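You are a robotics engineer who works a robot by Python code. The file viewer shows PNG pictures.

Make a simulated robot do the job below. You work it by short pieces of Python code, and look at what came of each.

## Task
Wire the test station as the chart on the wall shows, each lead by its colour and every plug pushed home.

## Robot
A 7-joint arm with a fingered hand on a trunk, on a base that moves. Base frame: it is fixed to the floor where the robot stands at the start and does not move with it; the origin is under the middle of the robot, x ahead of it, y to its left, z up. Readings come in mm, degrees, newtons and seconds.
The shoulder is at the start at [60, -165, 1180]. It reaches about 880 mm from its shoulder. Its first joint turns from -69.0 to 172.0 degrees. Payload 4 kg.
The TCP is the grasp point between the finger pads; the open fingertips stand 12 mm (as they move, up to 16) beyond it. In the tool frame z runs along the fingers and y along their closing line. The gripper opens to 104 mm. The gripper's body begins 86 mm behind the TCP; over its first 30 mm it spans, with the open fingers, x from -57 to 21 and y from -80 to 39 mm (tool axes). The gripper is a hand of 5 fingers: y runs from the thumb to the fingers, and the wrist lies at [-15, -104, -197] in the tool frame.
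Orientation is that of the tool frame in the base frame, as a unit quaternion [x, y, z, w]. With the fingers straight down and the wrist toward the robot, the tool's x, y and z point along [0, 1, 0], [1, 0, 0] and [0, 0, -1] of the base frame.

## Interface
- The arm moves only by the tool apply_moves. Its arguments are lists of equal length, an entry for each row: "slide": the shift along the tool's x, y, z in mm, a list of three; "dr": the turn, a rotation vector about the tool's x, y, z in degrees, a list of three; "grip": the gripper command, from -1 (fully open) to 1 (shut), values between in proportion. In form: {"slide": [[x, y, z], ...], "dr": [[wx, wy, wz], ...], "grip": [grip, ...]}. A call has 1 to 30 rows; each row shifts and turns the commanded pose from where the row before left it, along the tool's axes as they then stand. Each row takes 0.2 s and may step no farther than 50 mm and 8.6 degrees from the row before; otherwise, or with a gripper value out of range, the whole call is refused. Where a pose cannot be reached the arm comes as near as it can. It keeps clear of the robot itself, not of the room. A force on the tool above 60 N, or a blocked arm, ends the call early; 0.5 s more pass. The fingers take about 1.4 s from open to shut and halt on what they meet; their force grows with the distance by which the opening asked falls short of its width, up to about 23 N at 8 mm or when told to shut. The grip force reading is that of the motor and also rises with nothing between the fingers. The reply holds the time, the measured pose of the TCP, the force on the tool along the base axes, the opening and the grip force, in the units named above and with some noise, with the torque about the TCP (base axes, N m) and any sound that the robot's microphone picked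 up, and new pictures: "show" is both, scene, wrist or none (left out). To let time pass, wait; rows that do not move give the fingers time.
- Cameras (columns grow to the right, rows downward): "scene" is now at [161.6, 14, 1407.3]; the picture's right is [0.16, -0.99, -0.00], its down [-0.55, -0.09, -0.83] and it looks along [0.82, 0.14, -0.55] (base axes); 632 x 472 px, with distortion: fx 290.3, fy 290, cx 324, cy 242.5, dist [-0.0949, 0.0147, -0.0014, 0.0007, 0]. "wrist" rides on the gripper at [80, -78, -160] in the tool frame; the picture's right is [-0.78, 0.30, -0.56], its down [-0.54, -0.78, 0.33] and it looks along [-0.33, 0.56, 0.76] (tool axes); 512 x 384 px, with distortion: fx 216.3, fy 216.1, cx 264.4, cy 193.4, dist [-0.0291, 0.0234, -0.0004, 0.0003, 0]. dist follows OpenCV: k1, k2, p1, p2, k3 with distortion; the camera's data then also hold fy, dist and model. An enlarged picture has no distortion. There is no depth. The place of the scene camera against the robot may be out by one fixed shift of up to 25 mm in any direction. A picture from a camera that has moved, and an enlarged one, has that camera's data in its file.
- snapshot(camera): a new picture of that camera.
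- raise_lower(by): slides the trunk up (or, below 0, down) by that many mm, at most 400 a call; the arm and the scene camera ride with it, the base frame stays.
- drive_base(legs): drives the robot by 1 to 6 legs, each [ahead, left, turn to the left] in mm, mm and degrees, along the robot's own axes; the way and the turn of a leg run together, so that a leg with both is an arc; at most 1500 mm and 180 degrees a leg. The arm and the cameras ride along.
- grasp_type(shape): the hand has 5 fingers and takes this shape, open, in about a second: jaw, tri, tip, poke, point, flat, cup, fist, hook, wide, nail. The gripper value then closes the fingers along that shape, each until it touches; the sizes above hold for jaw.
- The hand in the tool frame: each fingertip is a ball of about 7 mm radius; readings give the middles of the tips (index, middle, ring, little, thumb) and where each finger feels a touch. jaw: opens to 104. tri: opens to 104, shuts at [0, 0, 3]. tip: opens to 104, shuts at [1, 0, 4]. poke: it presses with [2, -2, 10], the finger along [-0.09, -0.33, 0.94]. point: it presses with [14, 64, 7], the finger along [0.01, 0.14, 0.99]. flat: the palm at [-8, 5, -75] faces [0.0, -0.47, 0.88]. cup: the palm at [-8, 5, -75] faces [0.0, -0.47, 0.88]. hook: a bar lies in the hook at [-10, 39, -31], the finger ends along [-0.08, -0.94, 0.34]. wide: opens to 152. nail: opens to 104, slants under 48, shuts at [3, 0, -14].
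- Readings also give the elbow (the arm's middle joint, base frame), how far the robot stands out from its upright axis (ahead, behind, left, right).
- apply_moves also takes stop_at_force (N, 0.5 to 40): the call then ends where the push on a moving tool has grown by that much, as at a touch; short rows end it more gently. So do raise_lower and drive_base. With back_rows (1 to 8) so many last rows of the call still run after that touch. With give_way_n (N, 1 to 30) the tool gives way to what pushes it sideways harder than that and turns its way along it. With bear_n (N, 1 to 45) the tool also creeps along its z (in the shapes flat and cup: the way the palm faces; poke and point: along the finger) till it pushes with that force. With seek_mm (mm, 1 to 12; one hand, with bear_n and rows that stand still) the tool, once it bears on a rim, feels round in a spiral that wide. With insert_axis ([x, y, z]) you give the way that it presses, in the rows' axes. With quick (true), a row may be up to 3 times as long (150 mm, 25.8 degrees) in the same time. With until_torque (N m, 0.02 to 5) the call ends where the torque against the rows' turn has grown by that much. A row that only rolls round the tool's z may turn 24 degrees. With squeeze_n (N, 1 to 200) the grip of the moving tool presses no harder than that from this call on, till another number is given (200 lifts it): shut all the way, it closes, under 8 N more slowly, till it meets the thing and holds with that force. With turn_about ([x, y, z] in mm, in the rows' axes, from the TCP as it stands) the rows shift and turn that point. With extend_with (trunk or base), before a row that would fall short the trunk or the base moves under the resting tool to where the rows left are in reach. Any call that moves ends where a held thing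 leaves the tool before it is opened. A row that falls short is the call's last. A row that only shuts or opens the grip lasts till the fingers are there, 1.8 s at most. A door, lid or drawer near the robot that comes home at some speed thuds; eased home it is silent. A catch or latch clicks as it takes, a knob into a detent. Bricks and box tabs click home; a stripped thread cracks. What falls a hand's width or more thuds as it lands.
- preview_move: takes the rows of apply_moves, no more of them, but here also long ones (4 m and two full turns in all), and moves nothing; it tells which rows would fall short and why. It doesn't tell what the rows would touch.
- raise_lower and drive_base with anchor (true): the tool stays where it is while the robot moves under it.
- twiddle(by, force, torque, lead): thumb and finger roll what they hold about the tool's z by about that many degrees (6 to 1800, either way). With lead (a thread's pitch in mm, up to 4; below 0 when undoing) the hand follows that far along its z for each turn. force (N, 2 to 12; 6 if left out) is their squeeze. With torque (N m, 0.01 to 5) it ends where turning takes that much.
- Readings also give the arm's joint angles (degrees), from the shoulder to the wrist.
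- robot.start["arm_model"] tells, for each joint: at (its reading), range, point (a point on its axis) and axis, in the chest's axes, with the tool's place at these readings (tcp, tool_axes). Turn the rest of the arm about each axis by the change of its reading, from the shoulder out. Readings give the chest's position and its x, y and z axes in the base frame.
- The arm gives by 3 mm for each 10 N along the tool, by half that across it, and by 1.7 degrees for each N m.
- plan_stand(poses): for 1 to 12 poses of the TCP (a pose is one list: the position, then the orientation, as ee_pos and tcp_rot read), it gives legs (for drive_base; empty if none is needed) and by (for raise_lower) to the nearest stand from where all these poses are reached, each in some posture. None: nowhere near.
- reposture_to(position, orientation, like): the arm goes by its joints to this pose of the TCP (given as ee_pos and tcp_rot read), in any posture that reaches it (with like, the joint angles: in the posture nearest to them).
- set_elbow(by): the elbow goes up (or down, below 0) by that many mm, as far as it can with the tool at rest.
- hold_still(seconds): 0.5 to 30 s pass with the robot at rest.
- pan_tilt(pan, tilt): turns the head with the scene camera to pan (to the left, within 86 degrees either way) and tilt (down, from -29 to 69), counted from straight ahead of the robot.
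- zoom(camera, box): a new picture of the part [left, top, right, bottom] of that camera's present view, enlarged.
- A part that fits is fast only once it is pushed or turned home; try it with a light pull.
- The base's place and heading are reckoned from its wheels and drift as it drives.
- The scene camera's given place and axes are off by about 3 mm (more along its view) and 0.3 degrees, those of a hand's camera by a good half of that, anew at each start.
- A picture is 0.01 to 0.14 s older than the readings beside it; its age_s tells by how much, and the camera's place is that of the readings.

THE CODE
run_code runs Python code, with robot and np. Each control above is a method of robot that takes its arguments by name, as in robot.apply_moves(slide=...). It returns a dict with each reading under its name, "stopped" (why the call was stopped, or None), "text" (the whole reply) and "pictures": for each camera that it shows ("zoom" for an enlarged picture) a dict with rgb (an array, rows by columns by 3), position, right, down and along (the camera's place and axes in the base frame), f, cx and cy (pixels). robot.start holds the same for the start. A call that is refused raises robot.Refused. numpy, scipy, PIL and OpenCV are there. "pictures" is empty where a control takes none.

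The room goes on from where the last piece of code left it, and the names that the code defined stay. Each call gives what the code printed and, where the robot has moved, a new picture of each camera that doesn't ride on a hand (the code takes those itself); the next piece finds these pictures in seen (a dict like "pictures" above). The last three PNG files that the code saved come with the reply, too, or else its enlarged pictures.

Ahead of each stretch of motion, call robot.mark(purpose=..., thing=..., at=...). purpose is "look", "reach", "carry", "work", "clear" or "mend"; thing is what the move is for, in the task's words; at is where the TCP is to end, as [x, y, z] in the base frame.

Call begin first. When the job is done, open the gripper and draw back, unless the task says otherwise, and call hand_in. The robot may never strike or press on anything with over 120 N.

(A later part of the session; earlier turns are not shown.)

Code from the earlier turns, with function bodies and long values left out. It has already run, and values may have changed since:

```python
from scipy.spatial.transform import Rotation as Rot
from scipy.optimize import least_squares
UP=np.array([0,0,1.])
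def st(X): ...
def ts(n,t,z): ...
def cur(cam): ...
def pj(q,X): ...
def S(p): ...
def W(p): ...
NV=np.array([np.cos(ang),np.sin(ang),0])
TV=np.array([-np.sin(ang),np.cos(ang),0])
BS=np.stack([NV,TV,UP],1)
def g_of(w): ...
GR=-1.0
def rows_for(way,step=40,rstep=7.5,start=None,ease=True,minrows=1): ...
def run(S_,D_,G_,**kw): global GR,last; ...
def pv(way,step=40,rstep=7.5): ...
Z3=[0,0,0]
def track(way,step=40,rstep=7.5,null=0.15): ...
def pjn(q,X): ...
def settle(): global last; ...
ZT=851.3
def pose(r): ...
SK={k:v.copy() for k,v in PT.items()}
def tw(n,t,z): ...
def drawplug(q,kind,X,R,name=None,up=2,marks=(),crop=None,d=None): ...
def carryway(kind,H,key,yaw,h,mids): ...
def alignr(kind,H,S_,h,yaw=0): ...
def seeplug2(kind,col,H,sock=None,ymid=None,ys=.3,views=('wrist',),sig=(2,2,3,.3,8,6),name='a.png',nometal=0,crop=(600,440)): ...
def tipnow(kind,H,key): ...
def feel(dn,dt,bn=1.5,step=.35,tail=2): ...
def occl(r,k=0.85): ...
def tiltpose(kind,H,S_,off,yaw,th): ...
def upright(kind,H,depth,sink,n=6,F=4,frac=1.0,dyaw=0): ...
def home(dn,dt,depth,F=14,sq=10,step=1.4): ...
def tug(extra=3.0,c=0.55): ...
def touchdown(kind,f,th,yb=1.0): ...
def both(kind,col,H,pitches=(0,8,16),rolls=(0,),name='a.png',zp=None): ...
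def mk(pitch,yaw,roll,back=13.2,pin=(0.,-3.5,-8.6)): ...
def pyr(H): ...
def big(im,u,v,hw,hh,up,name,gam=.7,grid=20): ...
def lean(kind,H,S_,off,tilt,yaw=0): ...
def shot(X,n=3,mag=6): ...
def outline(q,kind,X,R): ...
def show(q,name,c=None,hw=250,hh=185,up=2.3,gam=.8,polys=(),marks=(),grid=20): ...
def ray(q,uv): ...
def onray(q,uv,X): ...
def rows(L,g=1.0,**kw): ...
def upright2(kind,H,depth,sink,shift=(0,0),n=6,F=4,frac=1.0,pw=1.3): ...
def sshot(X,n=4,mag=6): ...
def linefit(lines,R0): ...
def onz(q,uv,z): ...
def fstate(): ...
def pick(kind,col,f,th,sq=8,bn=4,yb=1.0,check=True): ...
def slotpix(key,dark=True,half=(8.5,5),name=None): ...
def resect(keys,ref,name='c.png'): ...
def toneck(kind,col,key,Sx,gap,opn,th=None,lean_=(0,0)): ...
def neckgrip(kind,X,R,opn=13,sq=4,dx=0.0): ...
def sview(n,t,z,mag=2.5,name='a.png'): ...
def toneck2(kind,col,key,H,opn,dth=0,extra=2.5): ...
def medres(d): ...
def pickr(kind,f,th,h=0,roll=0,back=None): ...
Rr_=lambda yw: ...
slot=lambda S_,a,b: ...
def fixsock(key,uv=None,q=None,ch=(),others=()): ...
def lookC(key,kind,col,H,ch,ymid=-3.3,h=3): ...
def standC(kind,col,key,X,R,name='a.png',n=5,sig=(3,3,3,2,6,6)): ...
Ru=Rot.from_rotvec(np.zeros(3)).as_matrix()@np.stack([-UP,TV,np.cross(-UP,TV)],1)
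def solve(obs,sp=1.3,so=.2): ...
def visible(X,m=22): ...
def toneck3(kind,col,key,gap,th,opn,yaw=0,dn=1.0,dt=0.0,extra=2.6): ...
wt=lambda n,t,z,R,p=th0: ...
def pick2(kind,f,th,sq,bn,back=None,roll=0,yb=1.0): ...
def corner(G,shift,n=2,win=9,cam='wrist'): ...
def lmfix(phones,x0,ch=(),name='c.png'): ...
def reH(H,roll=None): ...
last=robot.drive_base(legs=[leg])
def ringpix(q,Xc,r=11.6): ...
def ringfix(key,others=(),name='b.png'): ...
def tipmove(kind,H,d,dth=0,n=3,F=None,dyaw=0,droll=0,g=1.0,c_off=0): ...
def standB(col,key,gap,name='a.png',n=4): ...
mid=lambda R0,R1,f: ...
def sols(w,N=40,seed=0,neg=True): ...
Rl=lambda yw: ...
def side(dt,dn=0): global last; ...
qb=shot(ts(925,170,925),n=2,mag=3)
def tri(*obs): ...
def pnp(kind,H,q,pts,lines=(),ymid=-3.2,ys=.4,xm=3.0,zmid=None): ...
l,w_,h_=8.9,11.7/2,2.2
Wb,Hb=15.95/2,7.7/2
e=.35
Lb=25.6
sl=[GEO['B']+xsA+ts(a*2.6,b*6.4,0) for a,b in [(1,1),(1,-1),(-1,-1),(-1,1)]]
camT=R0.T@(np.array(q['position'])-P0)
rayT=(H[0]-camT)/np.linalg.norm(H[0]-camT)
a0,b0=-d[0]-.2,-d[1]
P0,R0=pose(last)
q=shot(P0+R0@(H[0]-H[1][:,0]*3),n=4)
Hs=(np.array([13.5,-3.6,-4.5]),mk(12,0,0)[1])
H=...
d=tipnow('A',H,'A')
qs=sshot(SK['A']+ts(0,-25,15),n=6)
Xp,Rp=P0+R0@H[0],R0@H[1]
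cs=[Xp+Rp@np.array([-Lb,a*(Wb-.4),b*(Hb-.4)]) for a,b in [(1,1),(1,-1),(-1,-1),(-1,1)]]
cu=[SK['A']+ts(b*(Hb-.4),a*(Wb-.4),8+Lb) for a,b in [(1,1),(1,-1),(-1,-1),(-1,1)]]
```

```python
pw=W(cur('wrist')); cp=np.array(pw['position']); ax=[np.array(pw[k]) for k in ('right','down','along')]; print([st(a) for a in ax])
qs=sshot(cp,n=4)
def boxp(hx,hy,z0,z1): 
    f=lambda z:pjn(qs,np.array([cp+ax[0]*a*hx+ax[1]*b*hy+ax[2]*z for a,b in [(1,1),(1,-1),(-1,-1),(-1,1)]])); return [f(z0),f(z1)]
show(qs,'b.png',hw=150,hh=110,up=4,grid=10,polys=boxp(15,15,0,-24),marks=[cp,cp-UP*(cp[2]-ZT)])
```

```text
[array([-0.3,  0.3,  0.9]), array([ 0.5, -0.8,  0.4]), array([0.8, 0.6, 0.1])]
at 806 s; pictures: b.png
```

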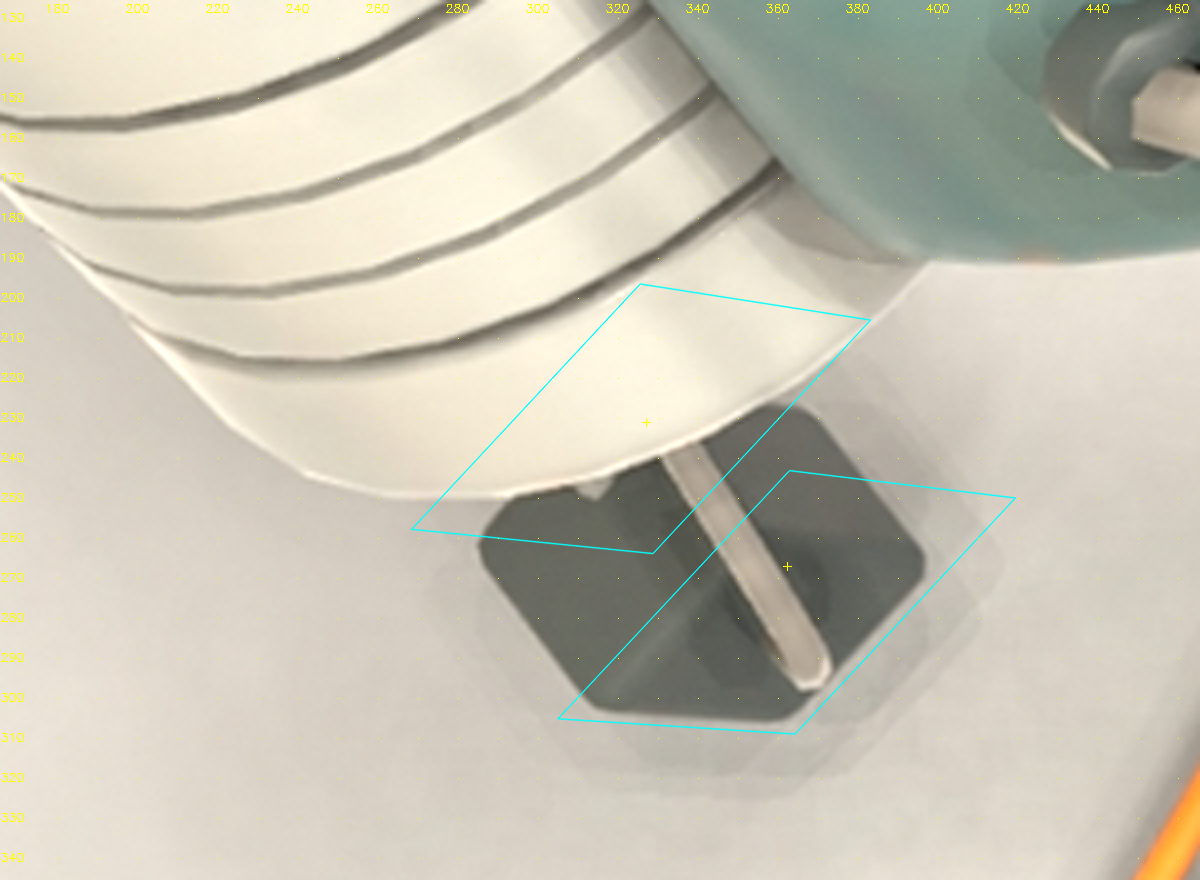

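```python
tipmove('A',H,[(-.7,.2,0),(-1.4,.4,0),(-1.9,.5,-.4),(-2.2,.5,-1.1),(-2.4,.5,-1.8)],dth=-2.8,F=2,c_off=.8); settle(); fstate()
P0,R0=pose(last); q=shot(P0+R0@(H[0]-H[1][:,0]*3),n=4); d=tipnow('A',H,'A'); print('cam',st(q['position']))
drawplug(q,'A',P0+R0@H[0],R0@H[1],'a.png',up=4,crop=(1400,880),marks=[SK['A']])
qs=sshot(SK['A']+ts(0,-25,15),n=4)
show(qs,'c.png',hw=150,hh=100,up=4.2,grid=10,polys=[pjn(qs,np.array(sl)),pjn(qs,np.array(cu))])
show(q,'b.png',c=(290,205),hw=150,hh=115,up=4,grid=10)
```

```text
t 807.6 tcp [917.4 194.9 912.2] F [0.2 0.6 0.3] w 10.8 ff 3.2 q [55, 1, -87, 73, -28, -45, 11] stopped None
   | touch: [[-1.0, 5.9, -8.2], -, -, -, [-1.1, -10.0, -6.8]]
   | joints allow a turn about the tool's z of: [70.0, -90.0]
['mean force: [0.07, -0.28, 0.42]'] touch [[-1.3, 6.3, -7.9], [-0.9, -8.9, -6.6]] tips [2.7, 11.7, -13.7] [2.1, -13.9, -15.0] w 10.8 ff 3.3
tip-socket [-1.8 -0.  -1.8] axis [-2.4  2.6]
cam [747.  109.2 871.1]
at 808 s; pictures: scene, a.png, c.png, b.png
```

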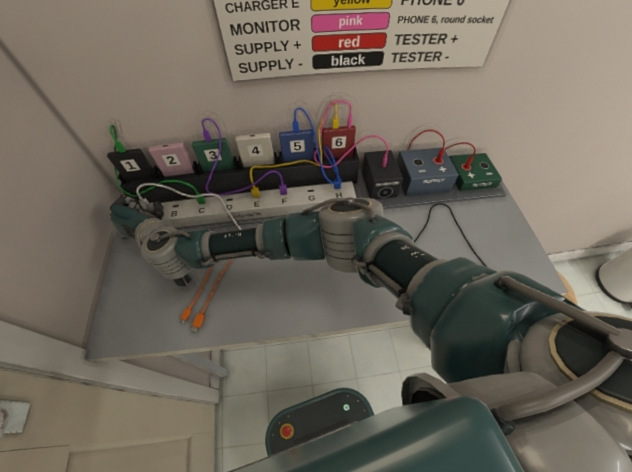

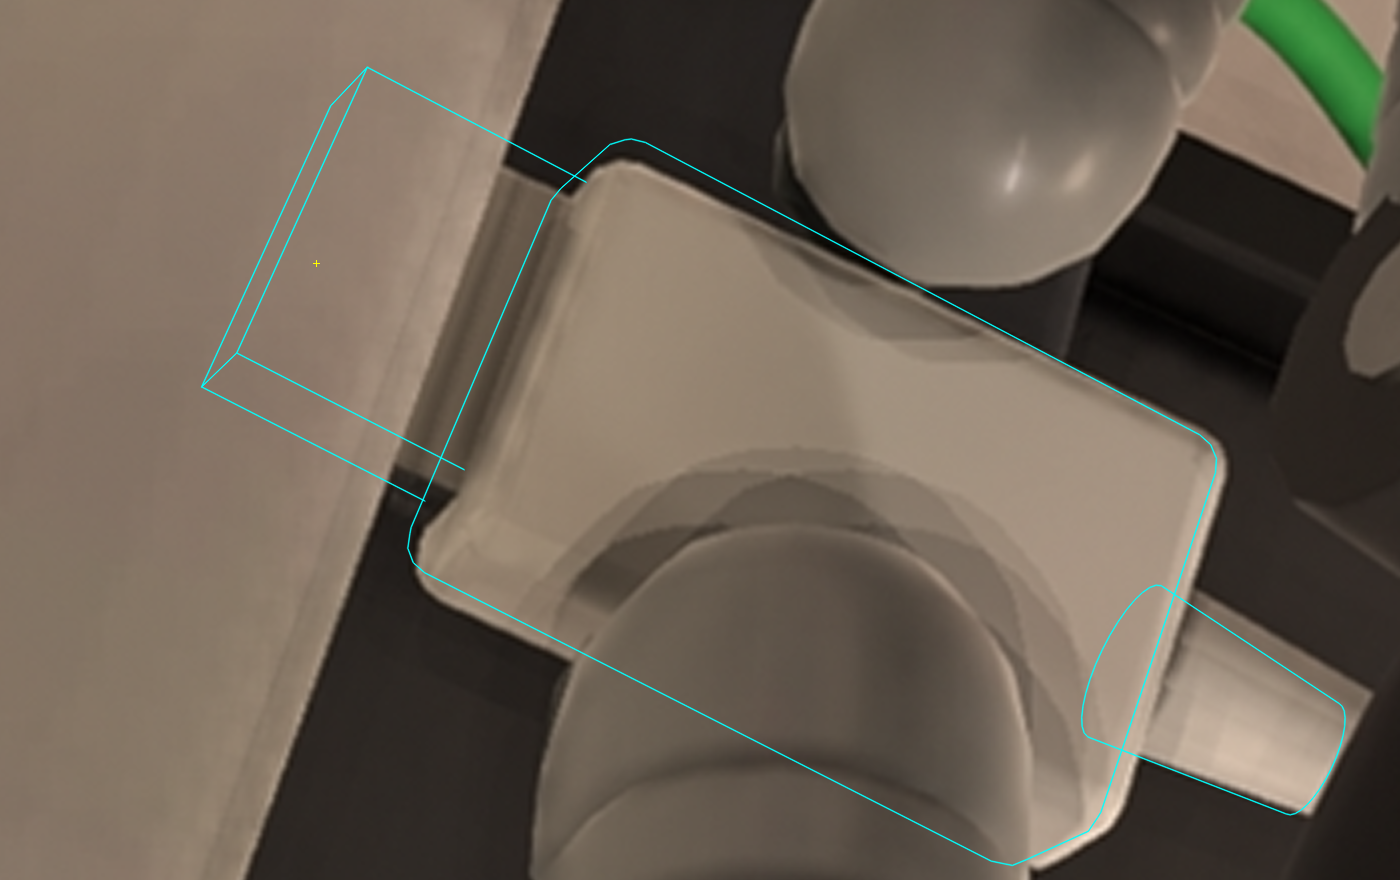

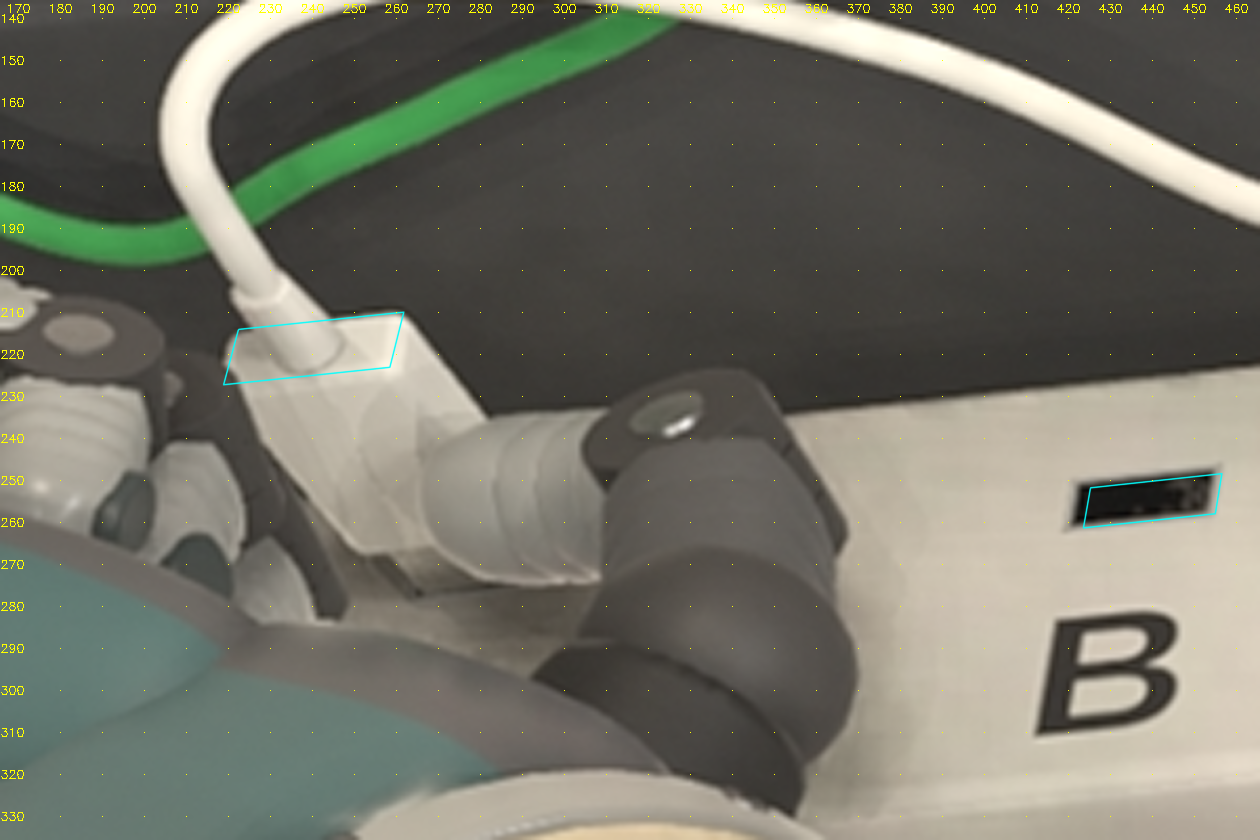

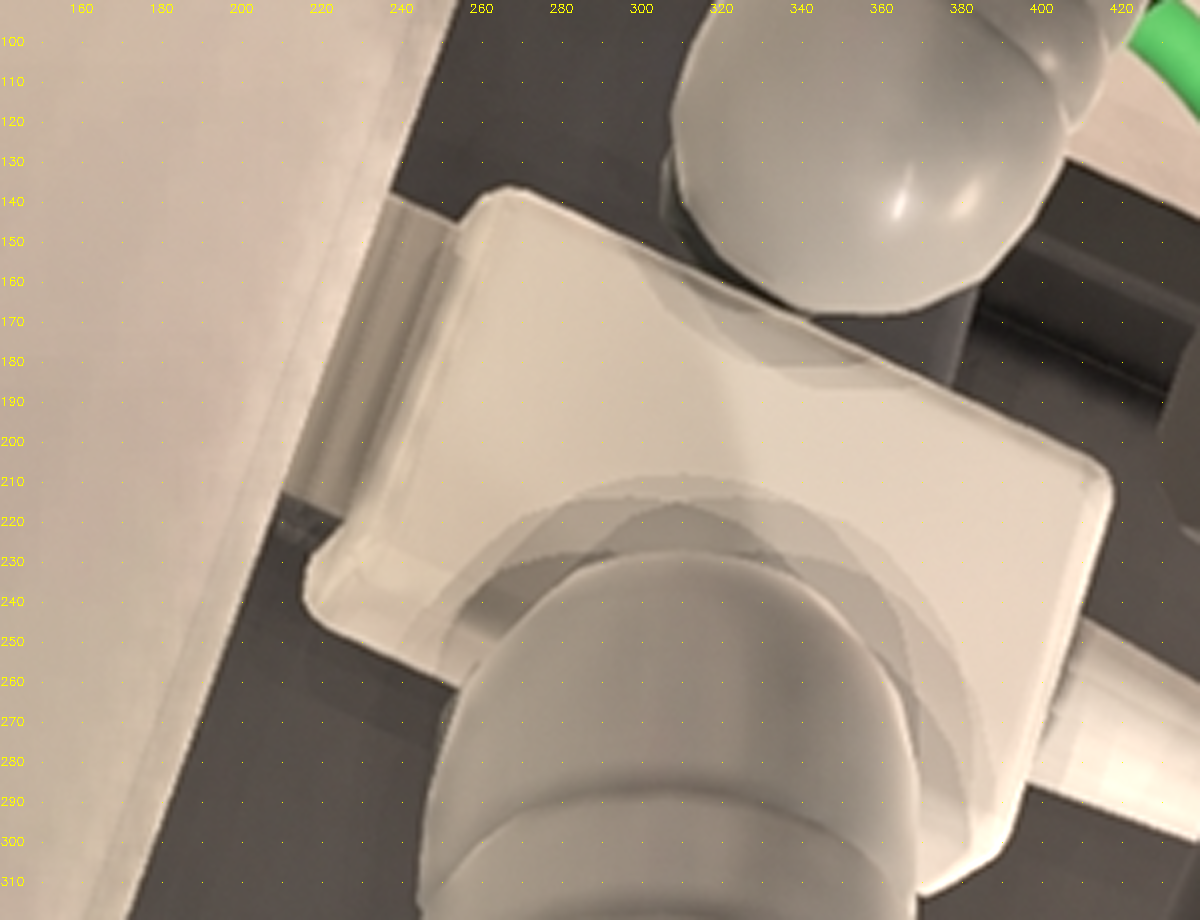

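```python
robot.mark(purpose='mend',thing='white plug in CHARGER A',at=(SK['A']+UP*20+NV*12).tolist())
P,Rh=pose(last); c=P+Rh@np.array([0,-2,-6.5]); Q=Rot.from_rotvec(TV*np.radians(5)).as_matrix()
w=(c+Q@(P-c)+ts(6.2,-1.0,1.8),Q@Rh)
S_,D_,_,_=rows_for([w],step=4,rstep=2.5); 
run([Rh.T@ts(0,-.8,0)*0]+list(S_),[Z3]+list(D_),[g_of(20.5)]*(len(S_)+1)); settle(); fstate()
P0,R0=pose(last); q=shot(SK['A']+UP*18,n=4)
qs=sshot(SK['A']+ts(0,-25,15),n=4)
show(qs,'c.png',hw=150,hh=100,up=4.2,grid=10,polys=[pjn(qs,np.array(sl)),pjn(qs,np.array(cu))])
drawplug(q,'A',SK['A']+UP*7.7,Ru,'a.png',up=4,crop=(1400,880),marks=[SK['A']])
print('axis point in tool',R0.T@(SK['A']+UP*22-P0))
```

```text
t 809.8 tcp [922.6 195.1 913.7] F [-0.1 -0.6 -0.9] w 20.7 ff 0.1 q [57, 2, -86, 73, -19, -44, 8] stopped None
   | joints allow a turn about the tool's z of: [70.0, -90.0]
['mean force: [0.25, 0.27, 0.27]'] touch [] tips [2.1, 18.2, -14.0] [2.8, -19.5, -14.7] w 20.7 ff 0.1
axis point in tool [  1.6  -2.8 -10.8]
at 810 s; pictures: scene, c.png, a.png
```

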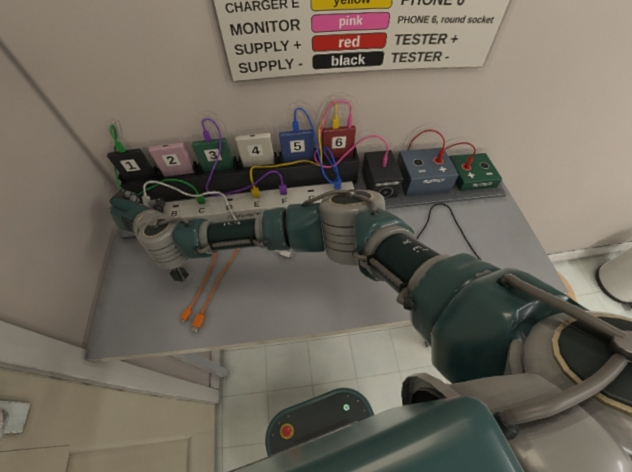

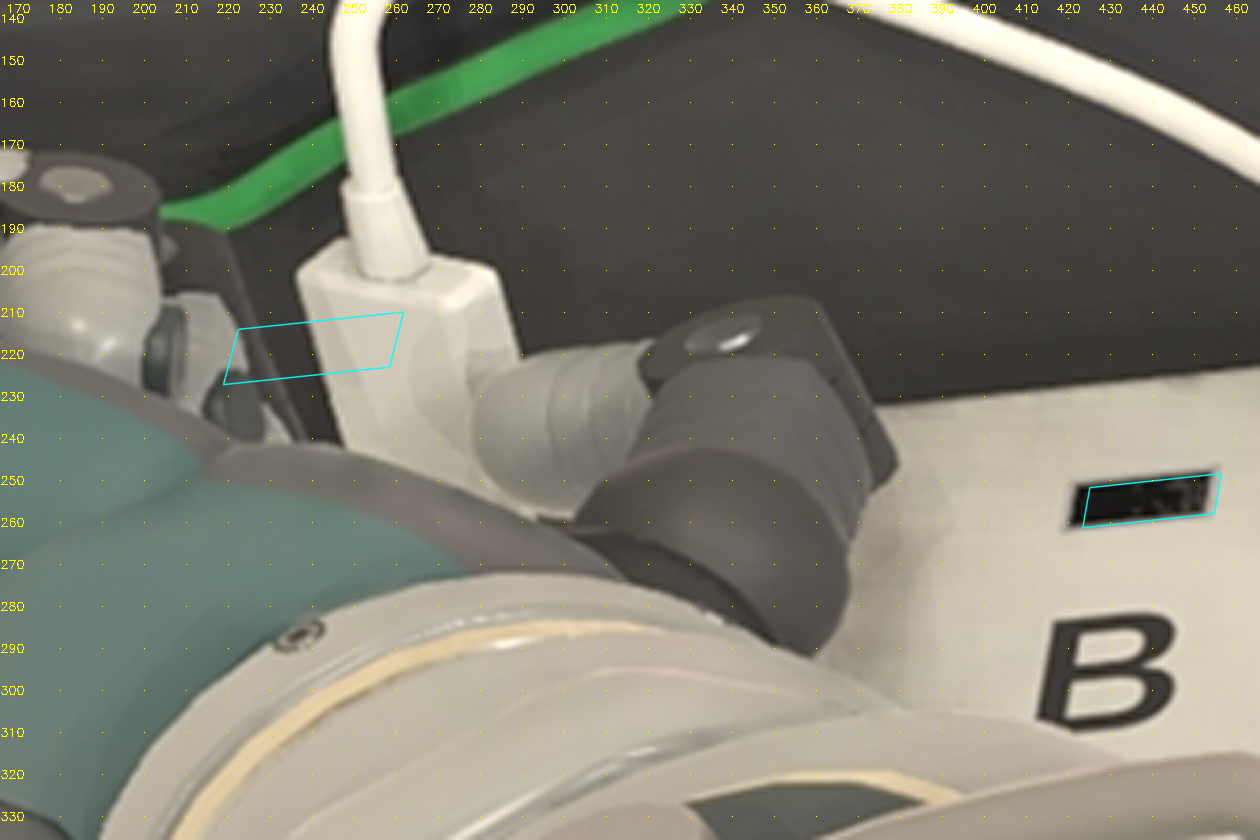

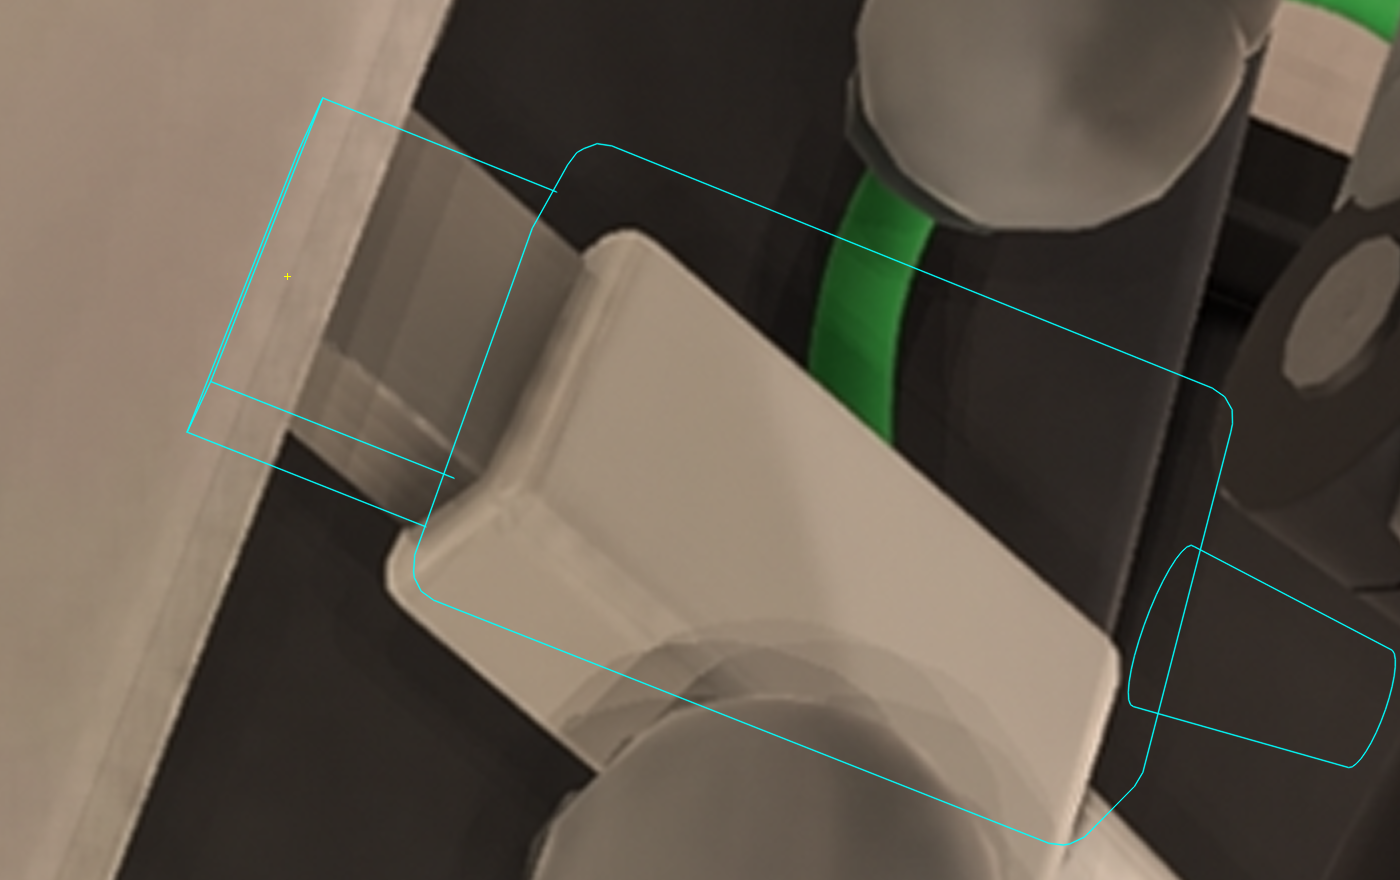

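```python
show(q,'b.png',c=(275,215),hw=150,hh=115,up=4,grid=10)
show(qs,'c.png',c=(270,220),hw=75,hh=55,up=8,grid=10)
```

```text
at 810 s; pictures: b.png, c.png
```

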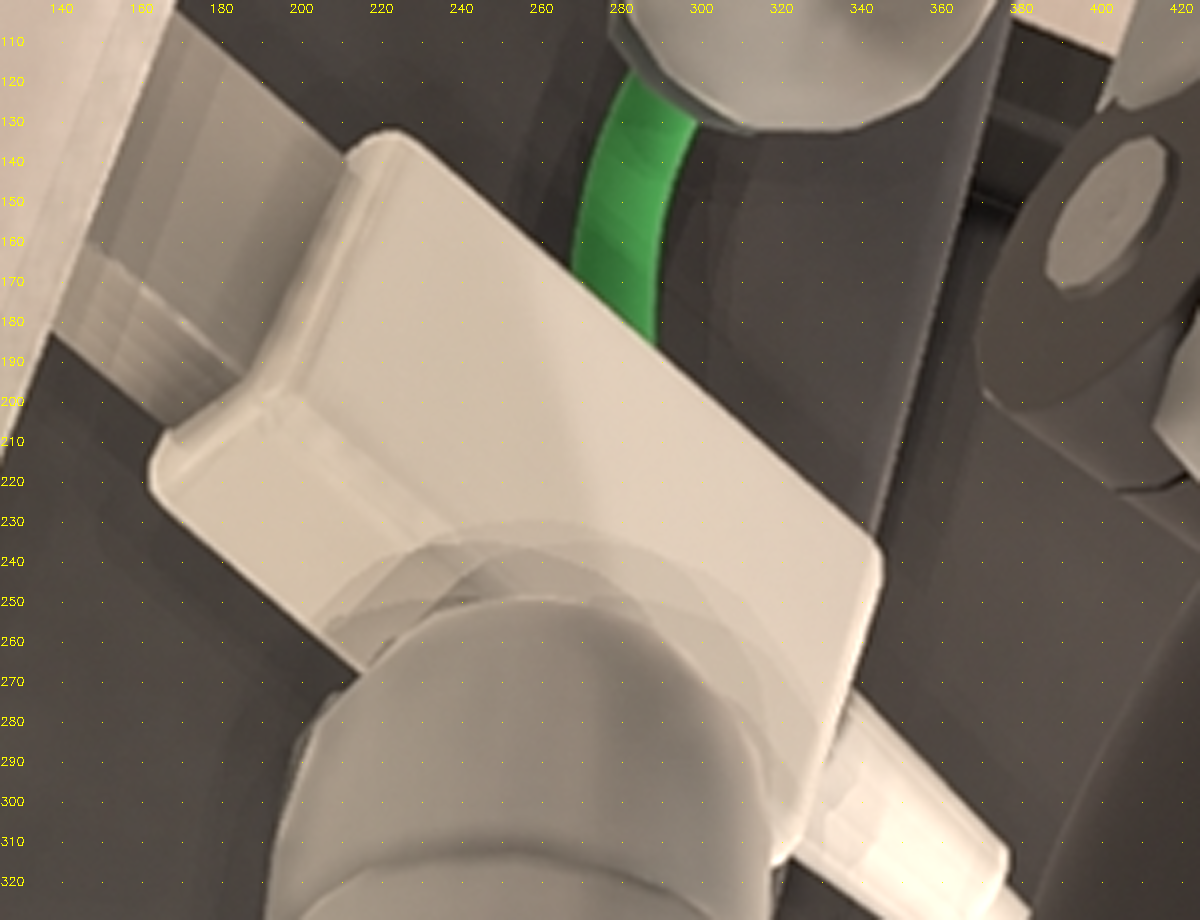

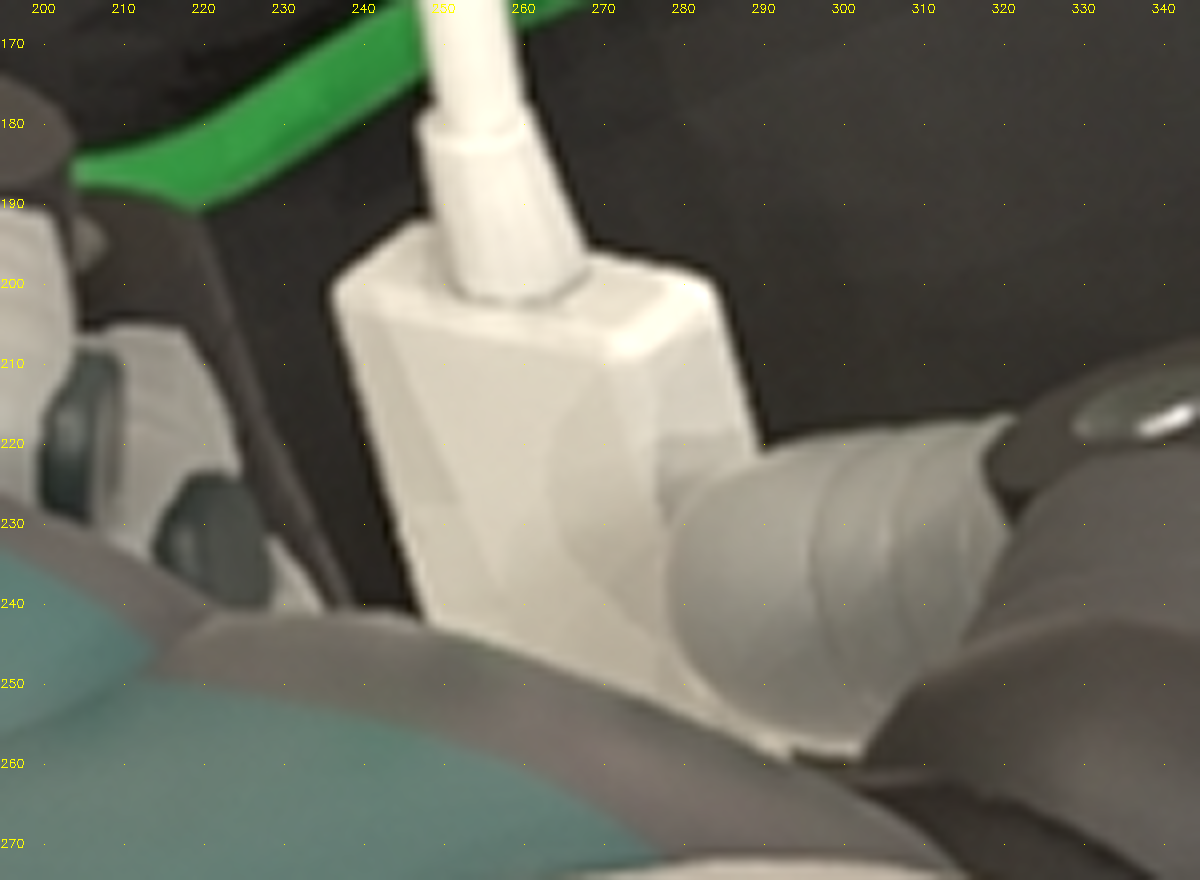

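```python
def pnp2(X0,R0_,data):
    ps=lambda x:(X0+x[:3],Rot.from_rotvec(np.radians(x[3:])).as_matrix()@R0_)
    def res(x):
        X,R=ps(x); o=[]
        for q_,pts,lines,off,s in data:
            for m,uv in pts: o+=list((pj(q_,X+R@np.array(m,float))-np.array(uv)-off)/s)
            for m1,m2,uvs in lines:
                a,b=[pj(q_,X+R@np.array(m,float)) for m in (m1,m2)]; n=np.array([-(b-a)[1],(b-a)[0]]); n/=np.linalg.norm(n)
                o+=[(np.array(uv)+off-a)@n/s for uv in uvs]
        return np.array(o)
    f=least_squares(res,np.zeros(6)); X,R=ps(f.x); print('res',np.round(f.fun,1)); return X,R
e2=.5
dw=(q,[((0,-w_,-h_),(186.5,193))],[((0,Wb-e,-Hb+e),(-20,Wb-e,-Hb+e),[(232,137),(340,232.5)]),((0,-Wb+e,Hb-e),(-20,-Wb+e,Hb-e),[(166,227),(215,267.5)]),
          ((0,w_,-h_),(8,w_,-h_),[(170,103),(210,137)]),((0,-w_,-h_),(8,-w_,-h_),[(148,160.5)]),((0,-w_,h_),(8,-w_,h_),[(138,182.5),(166,206)]),
          ((-Lb+e,-5,-Hb+e),(-Lb+e,5,-Hb+e),[(344,250),(326.5,304)])],np.zeros(2),.7)
ds=(qs,[((-Lb+e2,Wb-e2,-Hb+e2),(236.5,200.5)),((-Lb+e2,-Wb+e2,Hb-e2),(283.5,200.3)),((-Lb+e2,-Wb+e2,-Hb+e2),(273,207.7)),((-Lb+e2,Wb-e2,Hb-e2),(247,192.5)),((-Lb-9,0,0),(254,180.3))],
     [((0,Wb-e,-Hb+e),(-20,Wb-e,-Hb+e),[(247.5,241)])],np.array([2.5,.7]),.8)
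X,R=pnp2(SK['A']+ts(1,-1,9),Ru,[dw,ds]); A_=BS.T@R
print('tip',st(X+R[:,0]*l-SK['A']),'axis n,t',A_[:2,0]*57.3,'yaw',-A_[0,1]*57.3)
for a in (1,-1):
    for b in (1,-1): print('corner',a,b,st(X+R@np.array([l,a*w_,b*h_])-SK['A']))
Hn=(R0.T@(X-P0),R0.T@R); print('in tool',Hn[0],pyr(Hn)); 
for xm in (2.4,): print('at pinch',Hn[0]+Hn[1][:,0]*(xm-Hn[0][0])/Hn[1][0,0])
drawplug(q,'A',X,R,'a.png',up=4,crop=(1400,880),marks=[SK['A']])
```

```text
res [ 0.5  0.9 -0.5 -1.3 -0.3 -2.4 -0.6  1.  -0.9 -0.7  0.1 -0.6  0.9 -1.6  0.6 -1.9  0.9 -1.5  1.9 -1.6  0.5 -0.7  0.4  2.6]
tip [-0.3  1.9  0.4] axis n,t [-16.1  12.6] yaw -18.118457475929073
corner 1 1 [3.6 6.8 0.5]
corner 1 -1 [-0.4  7.9  1.9]
corner -1 1 [-0.1 -4.2 -1. ]
corner -1 -1 [-4.1 -3.1  0.4]
in tool [13.3 -3.2 -4.3] [ 2.9 12.4 17.4]
at pinch [ 2.4 -5.6 -4.9]
at 810 s; pictures: a.png
```

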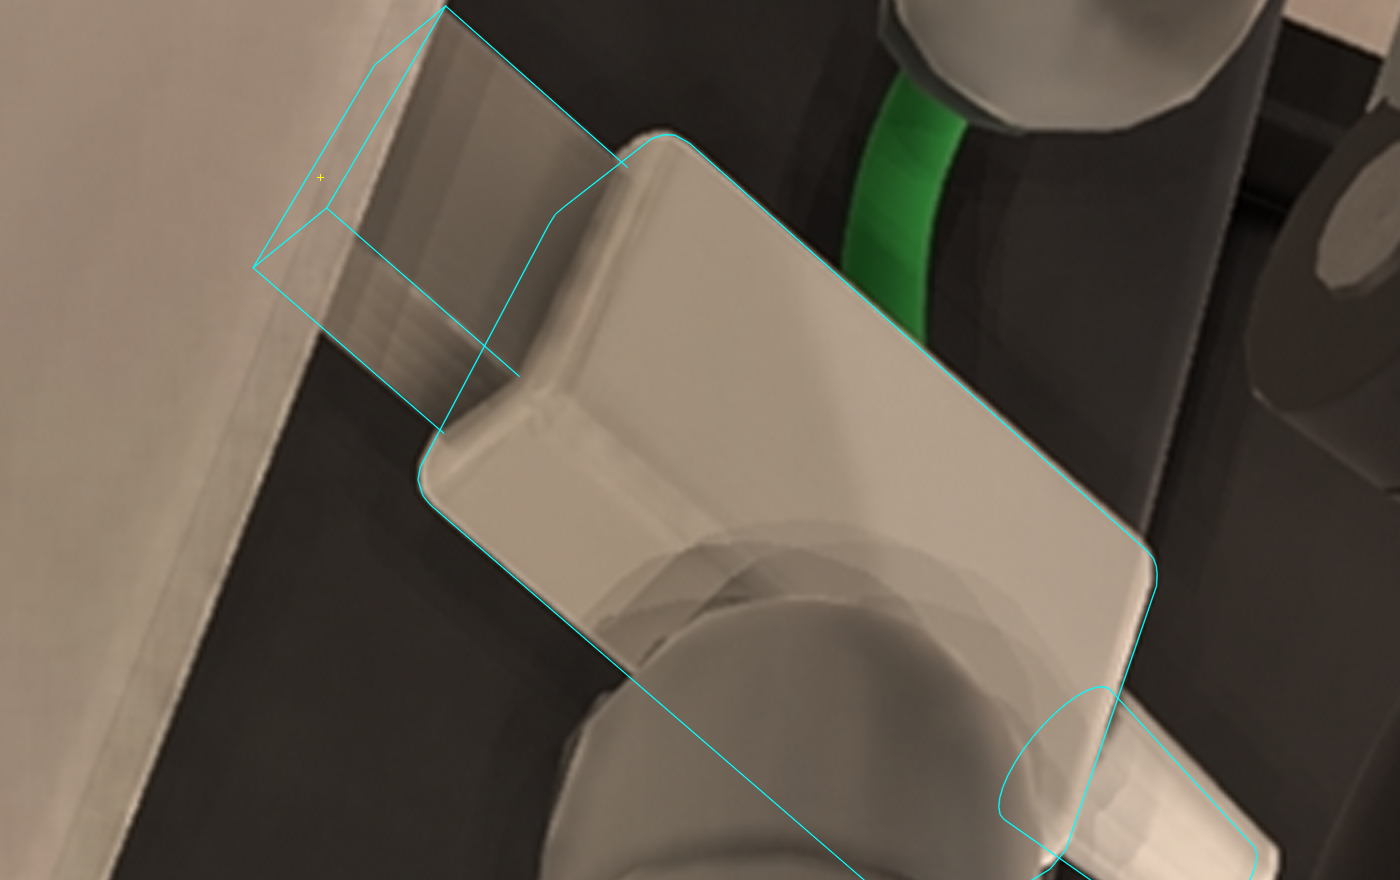

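```python
qs2=sshot(ts(940,200,930),n=4,mag=5); show(qs2,'b.png',hw=300,hh=220,up=1.9,gam=.55)
qw2=shot(ts(945,225,935),n=4,mag=3); show(qw2,'a.png',gam=.55)
show(qb,'c.png',gam=.55)
```

```text
at 810 s; pictures: b.png, a.png, c.png
```

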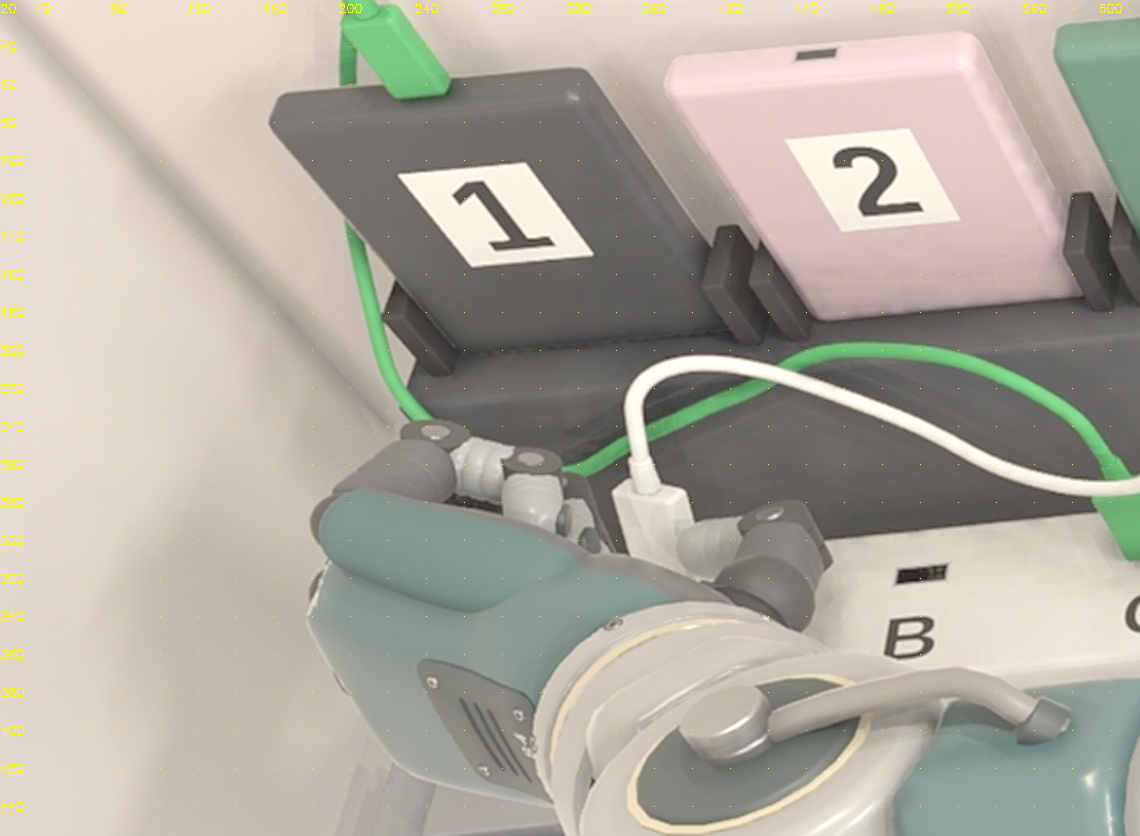

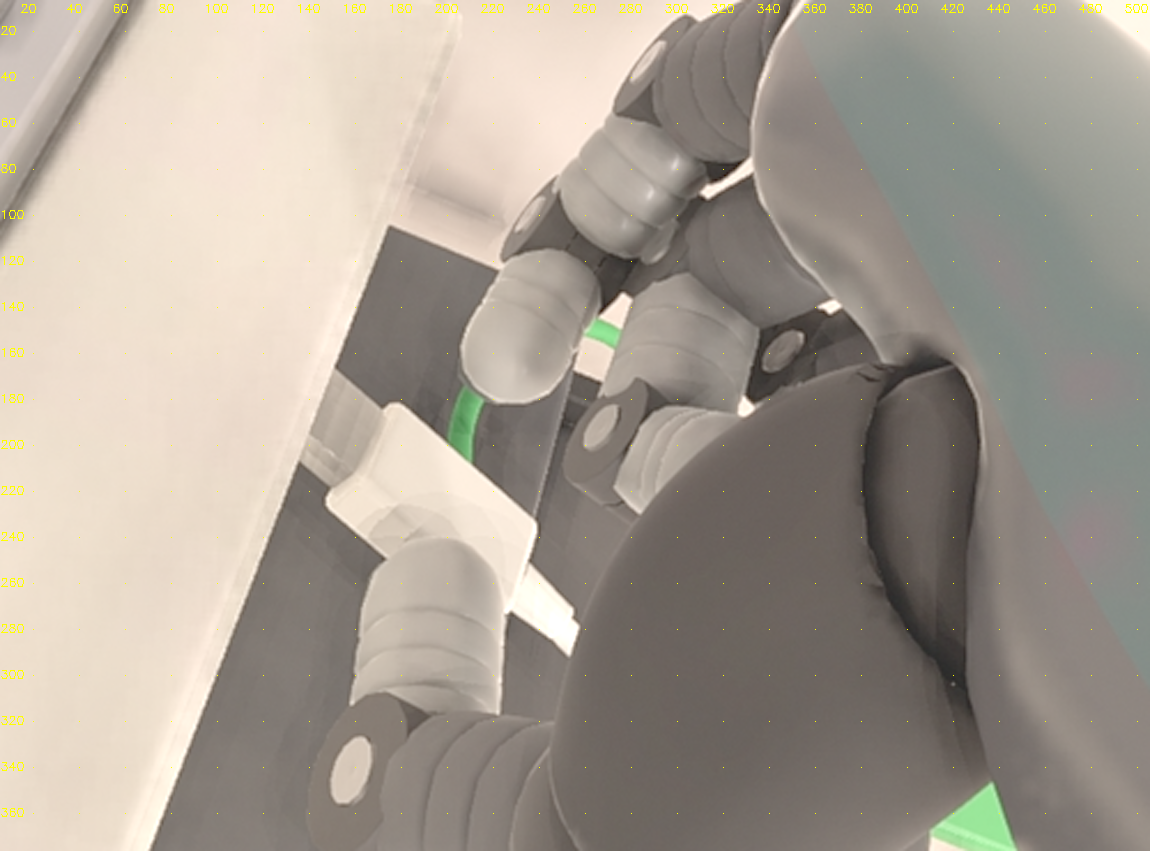

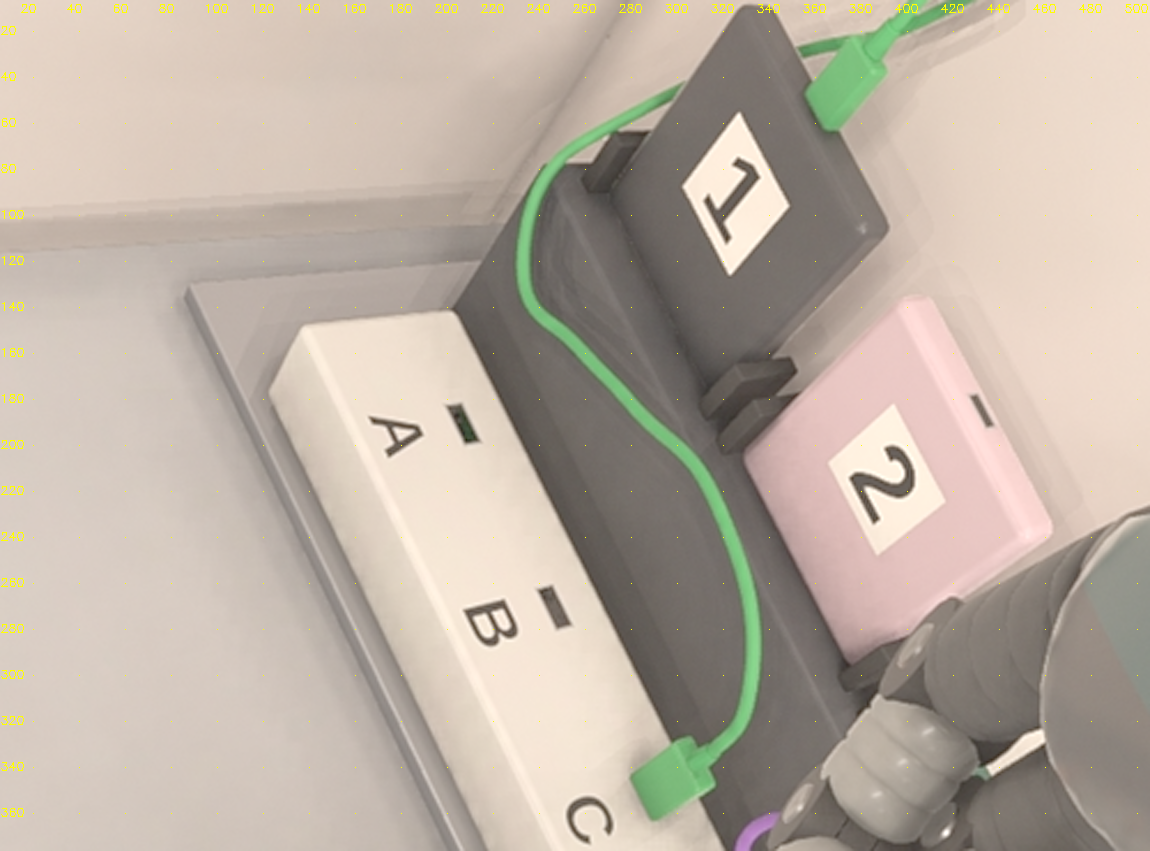

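```python
def edge_nz(obs):
    A=[];b=[]
    for q_,uv in obs:
        c,d=ray(q_,uv); c=st(c); d=st(d); A.append([d[2],-d[0]]); b.append(d[2]*c[0]-d[0]*c[2])
    return np.linalg.lstsq(np.array(A),np.array(b),rcond=None)[0]
print('stand front top edge n,z',edge_nz([(qw2,(246,205)),(qs2,(300,224))]),edge_nz([(qw2,(246,205)),(qb,(280,152))]))
print('green low',st(tri((qw2,208,190),(qs2,300,264))[0]), tri((qw2,208,190),(qs2,300,264))[1])
P,Rh=pose(last); cb=P+Rh@np.array([2.8,-20.5,-14.7])
def yawed(a,d=(0,0,0)): Q=Rot.from_rotvec(UP*np.radians(a)).as_matrix(); return (cb+Q@(P-cb)+ts(*d),Q@Rh)
w=yawed(-28)
for nm,p in [('index tip',(2.1,18.2,-14)),('index dip',(2,36,-19)),('index pip',(2,50,-42)),('cam',(80,-78,-160)),('wrist',(-15,-104,-197))]: print(nm,st(P+Rh@np.array(p)),'->',st(w[0]+w[1]@np.array(p)))
track([w]); pv([w])
```

```text
stand front top edge n,z [952.  934.6] [952.1 934.7]
green low [941.3 219.3 918.7] [2.8, 2.8]
index tip [908.1 212.8 916.6] -> [926.3 208.4 916.6]
index dip [902.9 230.5 918.6] -> [930.  226.4 918.6]
index pip [880.8 243.7 926.4] -> [916.6 248.5 926.4]
cam [747.6 112.1 889.5] -> [737.3 194.9 889.5]
wrist [744.7  84.4 991. ] -> [721.8 171.8 991. ]
0 [923. 195. 914.] [ 56.   2. -85.  73. -19. -43.   7.] e0 0 wr [745.  84. 991.] el [ 692. -229. 1039.]
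3 [928. 189. 914.] [ 52.  -9. -80.  63. -26. -60.   9.] e0 0 wr [724. 141. 991.] el [ 662. -171. 1027.]
5 [931. 186. 914.] [ 52. -15. -78.  54. -28. -66.  12.] e0 0 wr [721. 171. 991.] el [ 648. -138. 1034.]
5 rows: every row is in reach
fingertips at the last pose, as now bent (base frame): [[832.0, 459.0, 917.0], [801.0, 441.0, 938.0], [798.0, 438.0, 955.0], [795.0, 438.0, 968.0], [824.0, 422.0, 916.0]]
at 810 s; pictures: scene
```

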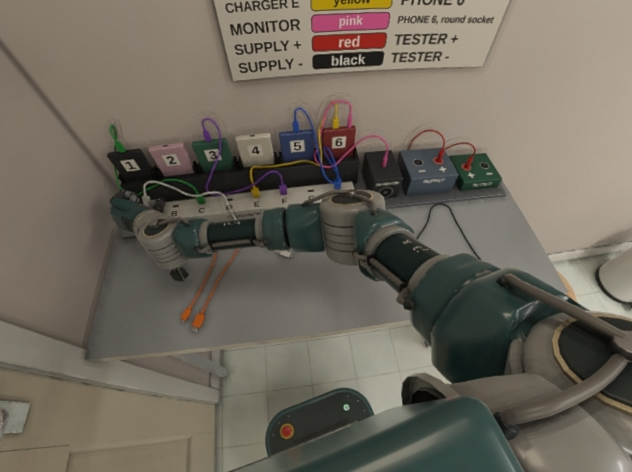

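```python
Ws=[yawed(-28*i/6) for i in range(7)]
run([Ws[i][1].T@(Ws[i+1][0]-Ws[i][0]) for i in range(6)],[np.degrees(Rot.from_matrix(Ws[i][1].T@Ws[i+1][1]).as_rotvec()) for i in range(6)],[GR]*6); settle(); fstate()
P0,R0=pose(last); q=shot(X-R[:,0]*8,n=4); qs=sshot(SK['A']+ts(0,-25,15),n=4)
drawplug(q,'A',X,R,'a.png',up=3.4,crop=(1400,880),marks=[SK['A']])
show(q,'b.png',hw=150,hh=115,up=4,grid=10)
cs=[X+R@np.array([-Lb,a*(Wb-.4),b*(Hb-.4)]) for a,b in [(1,1),(1,-1),(-1,-1),(-1,1)]]
show(qs,'c.png',c=(270,220),hw=100,hh=70,up=6,grid=10,polys=[pjn(qs,np.array(cs))-[2.5,.7]])
```

```text
t 811.9 tcp [931.4 187.2 911.9] F [ 0.5  0.3 -0.1] w 20.7 ff 0.1 q [56, -14, -86, 54, -22, -68, 16] stopped None
   | joints allow a turn about the tool's z of: [30.0, -50.0]
['mean force: [-0.29, 0.2, 0.0]'] touch [] tips [2.1, 18.2, -14.0] [2.6, -18.5, -14.9] w 20.7 ff 0.1
at 812 s; pictures: scene, a.png, b.png, c.png
```

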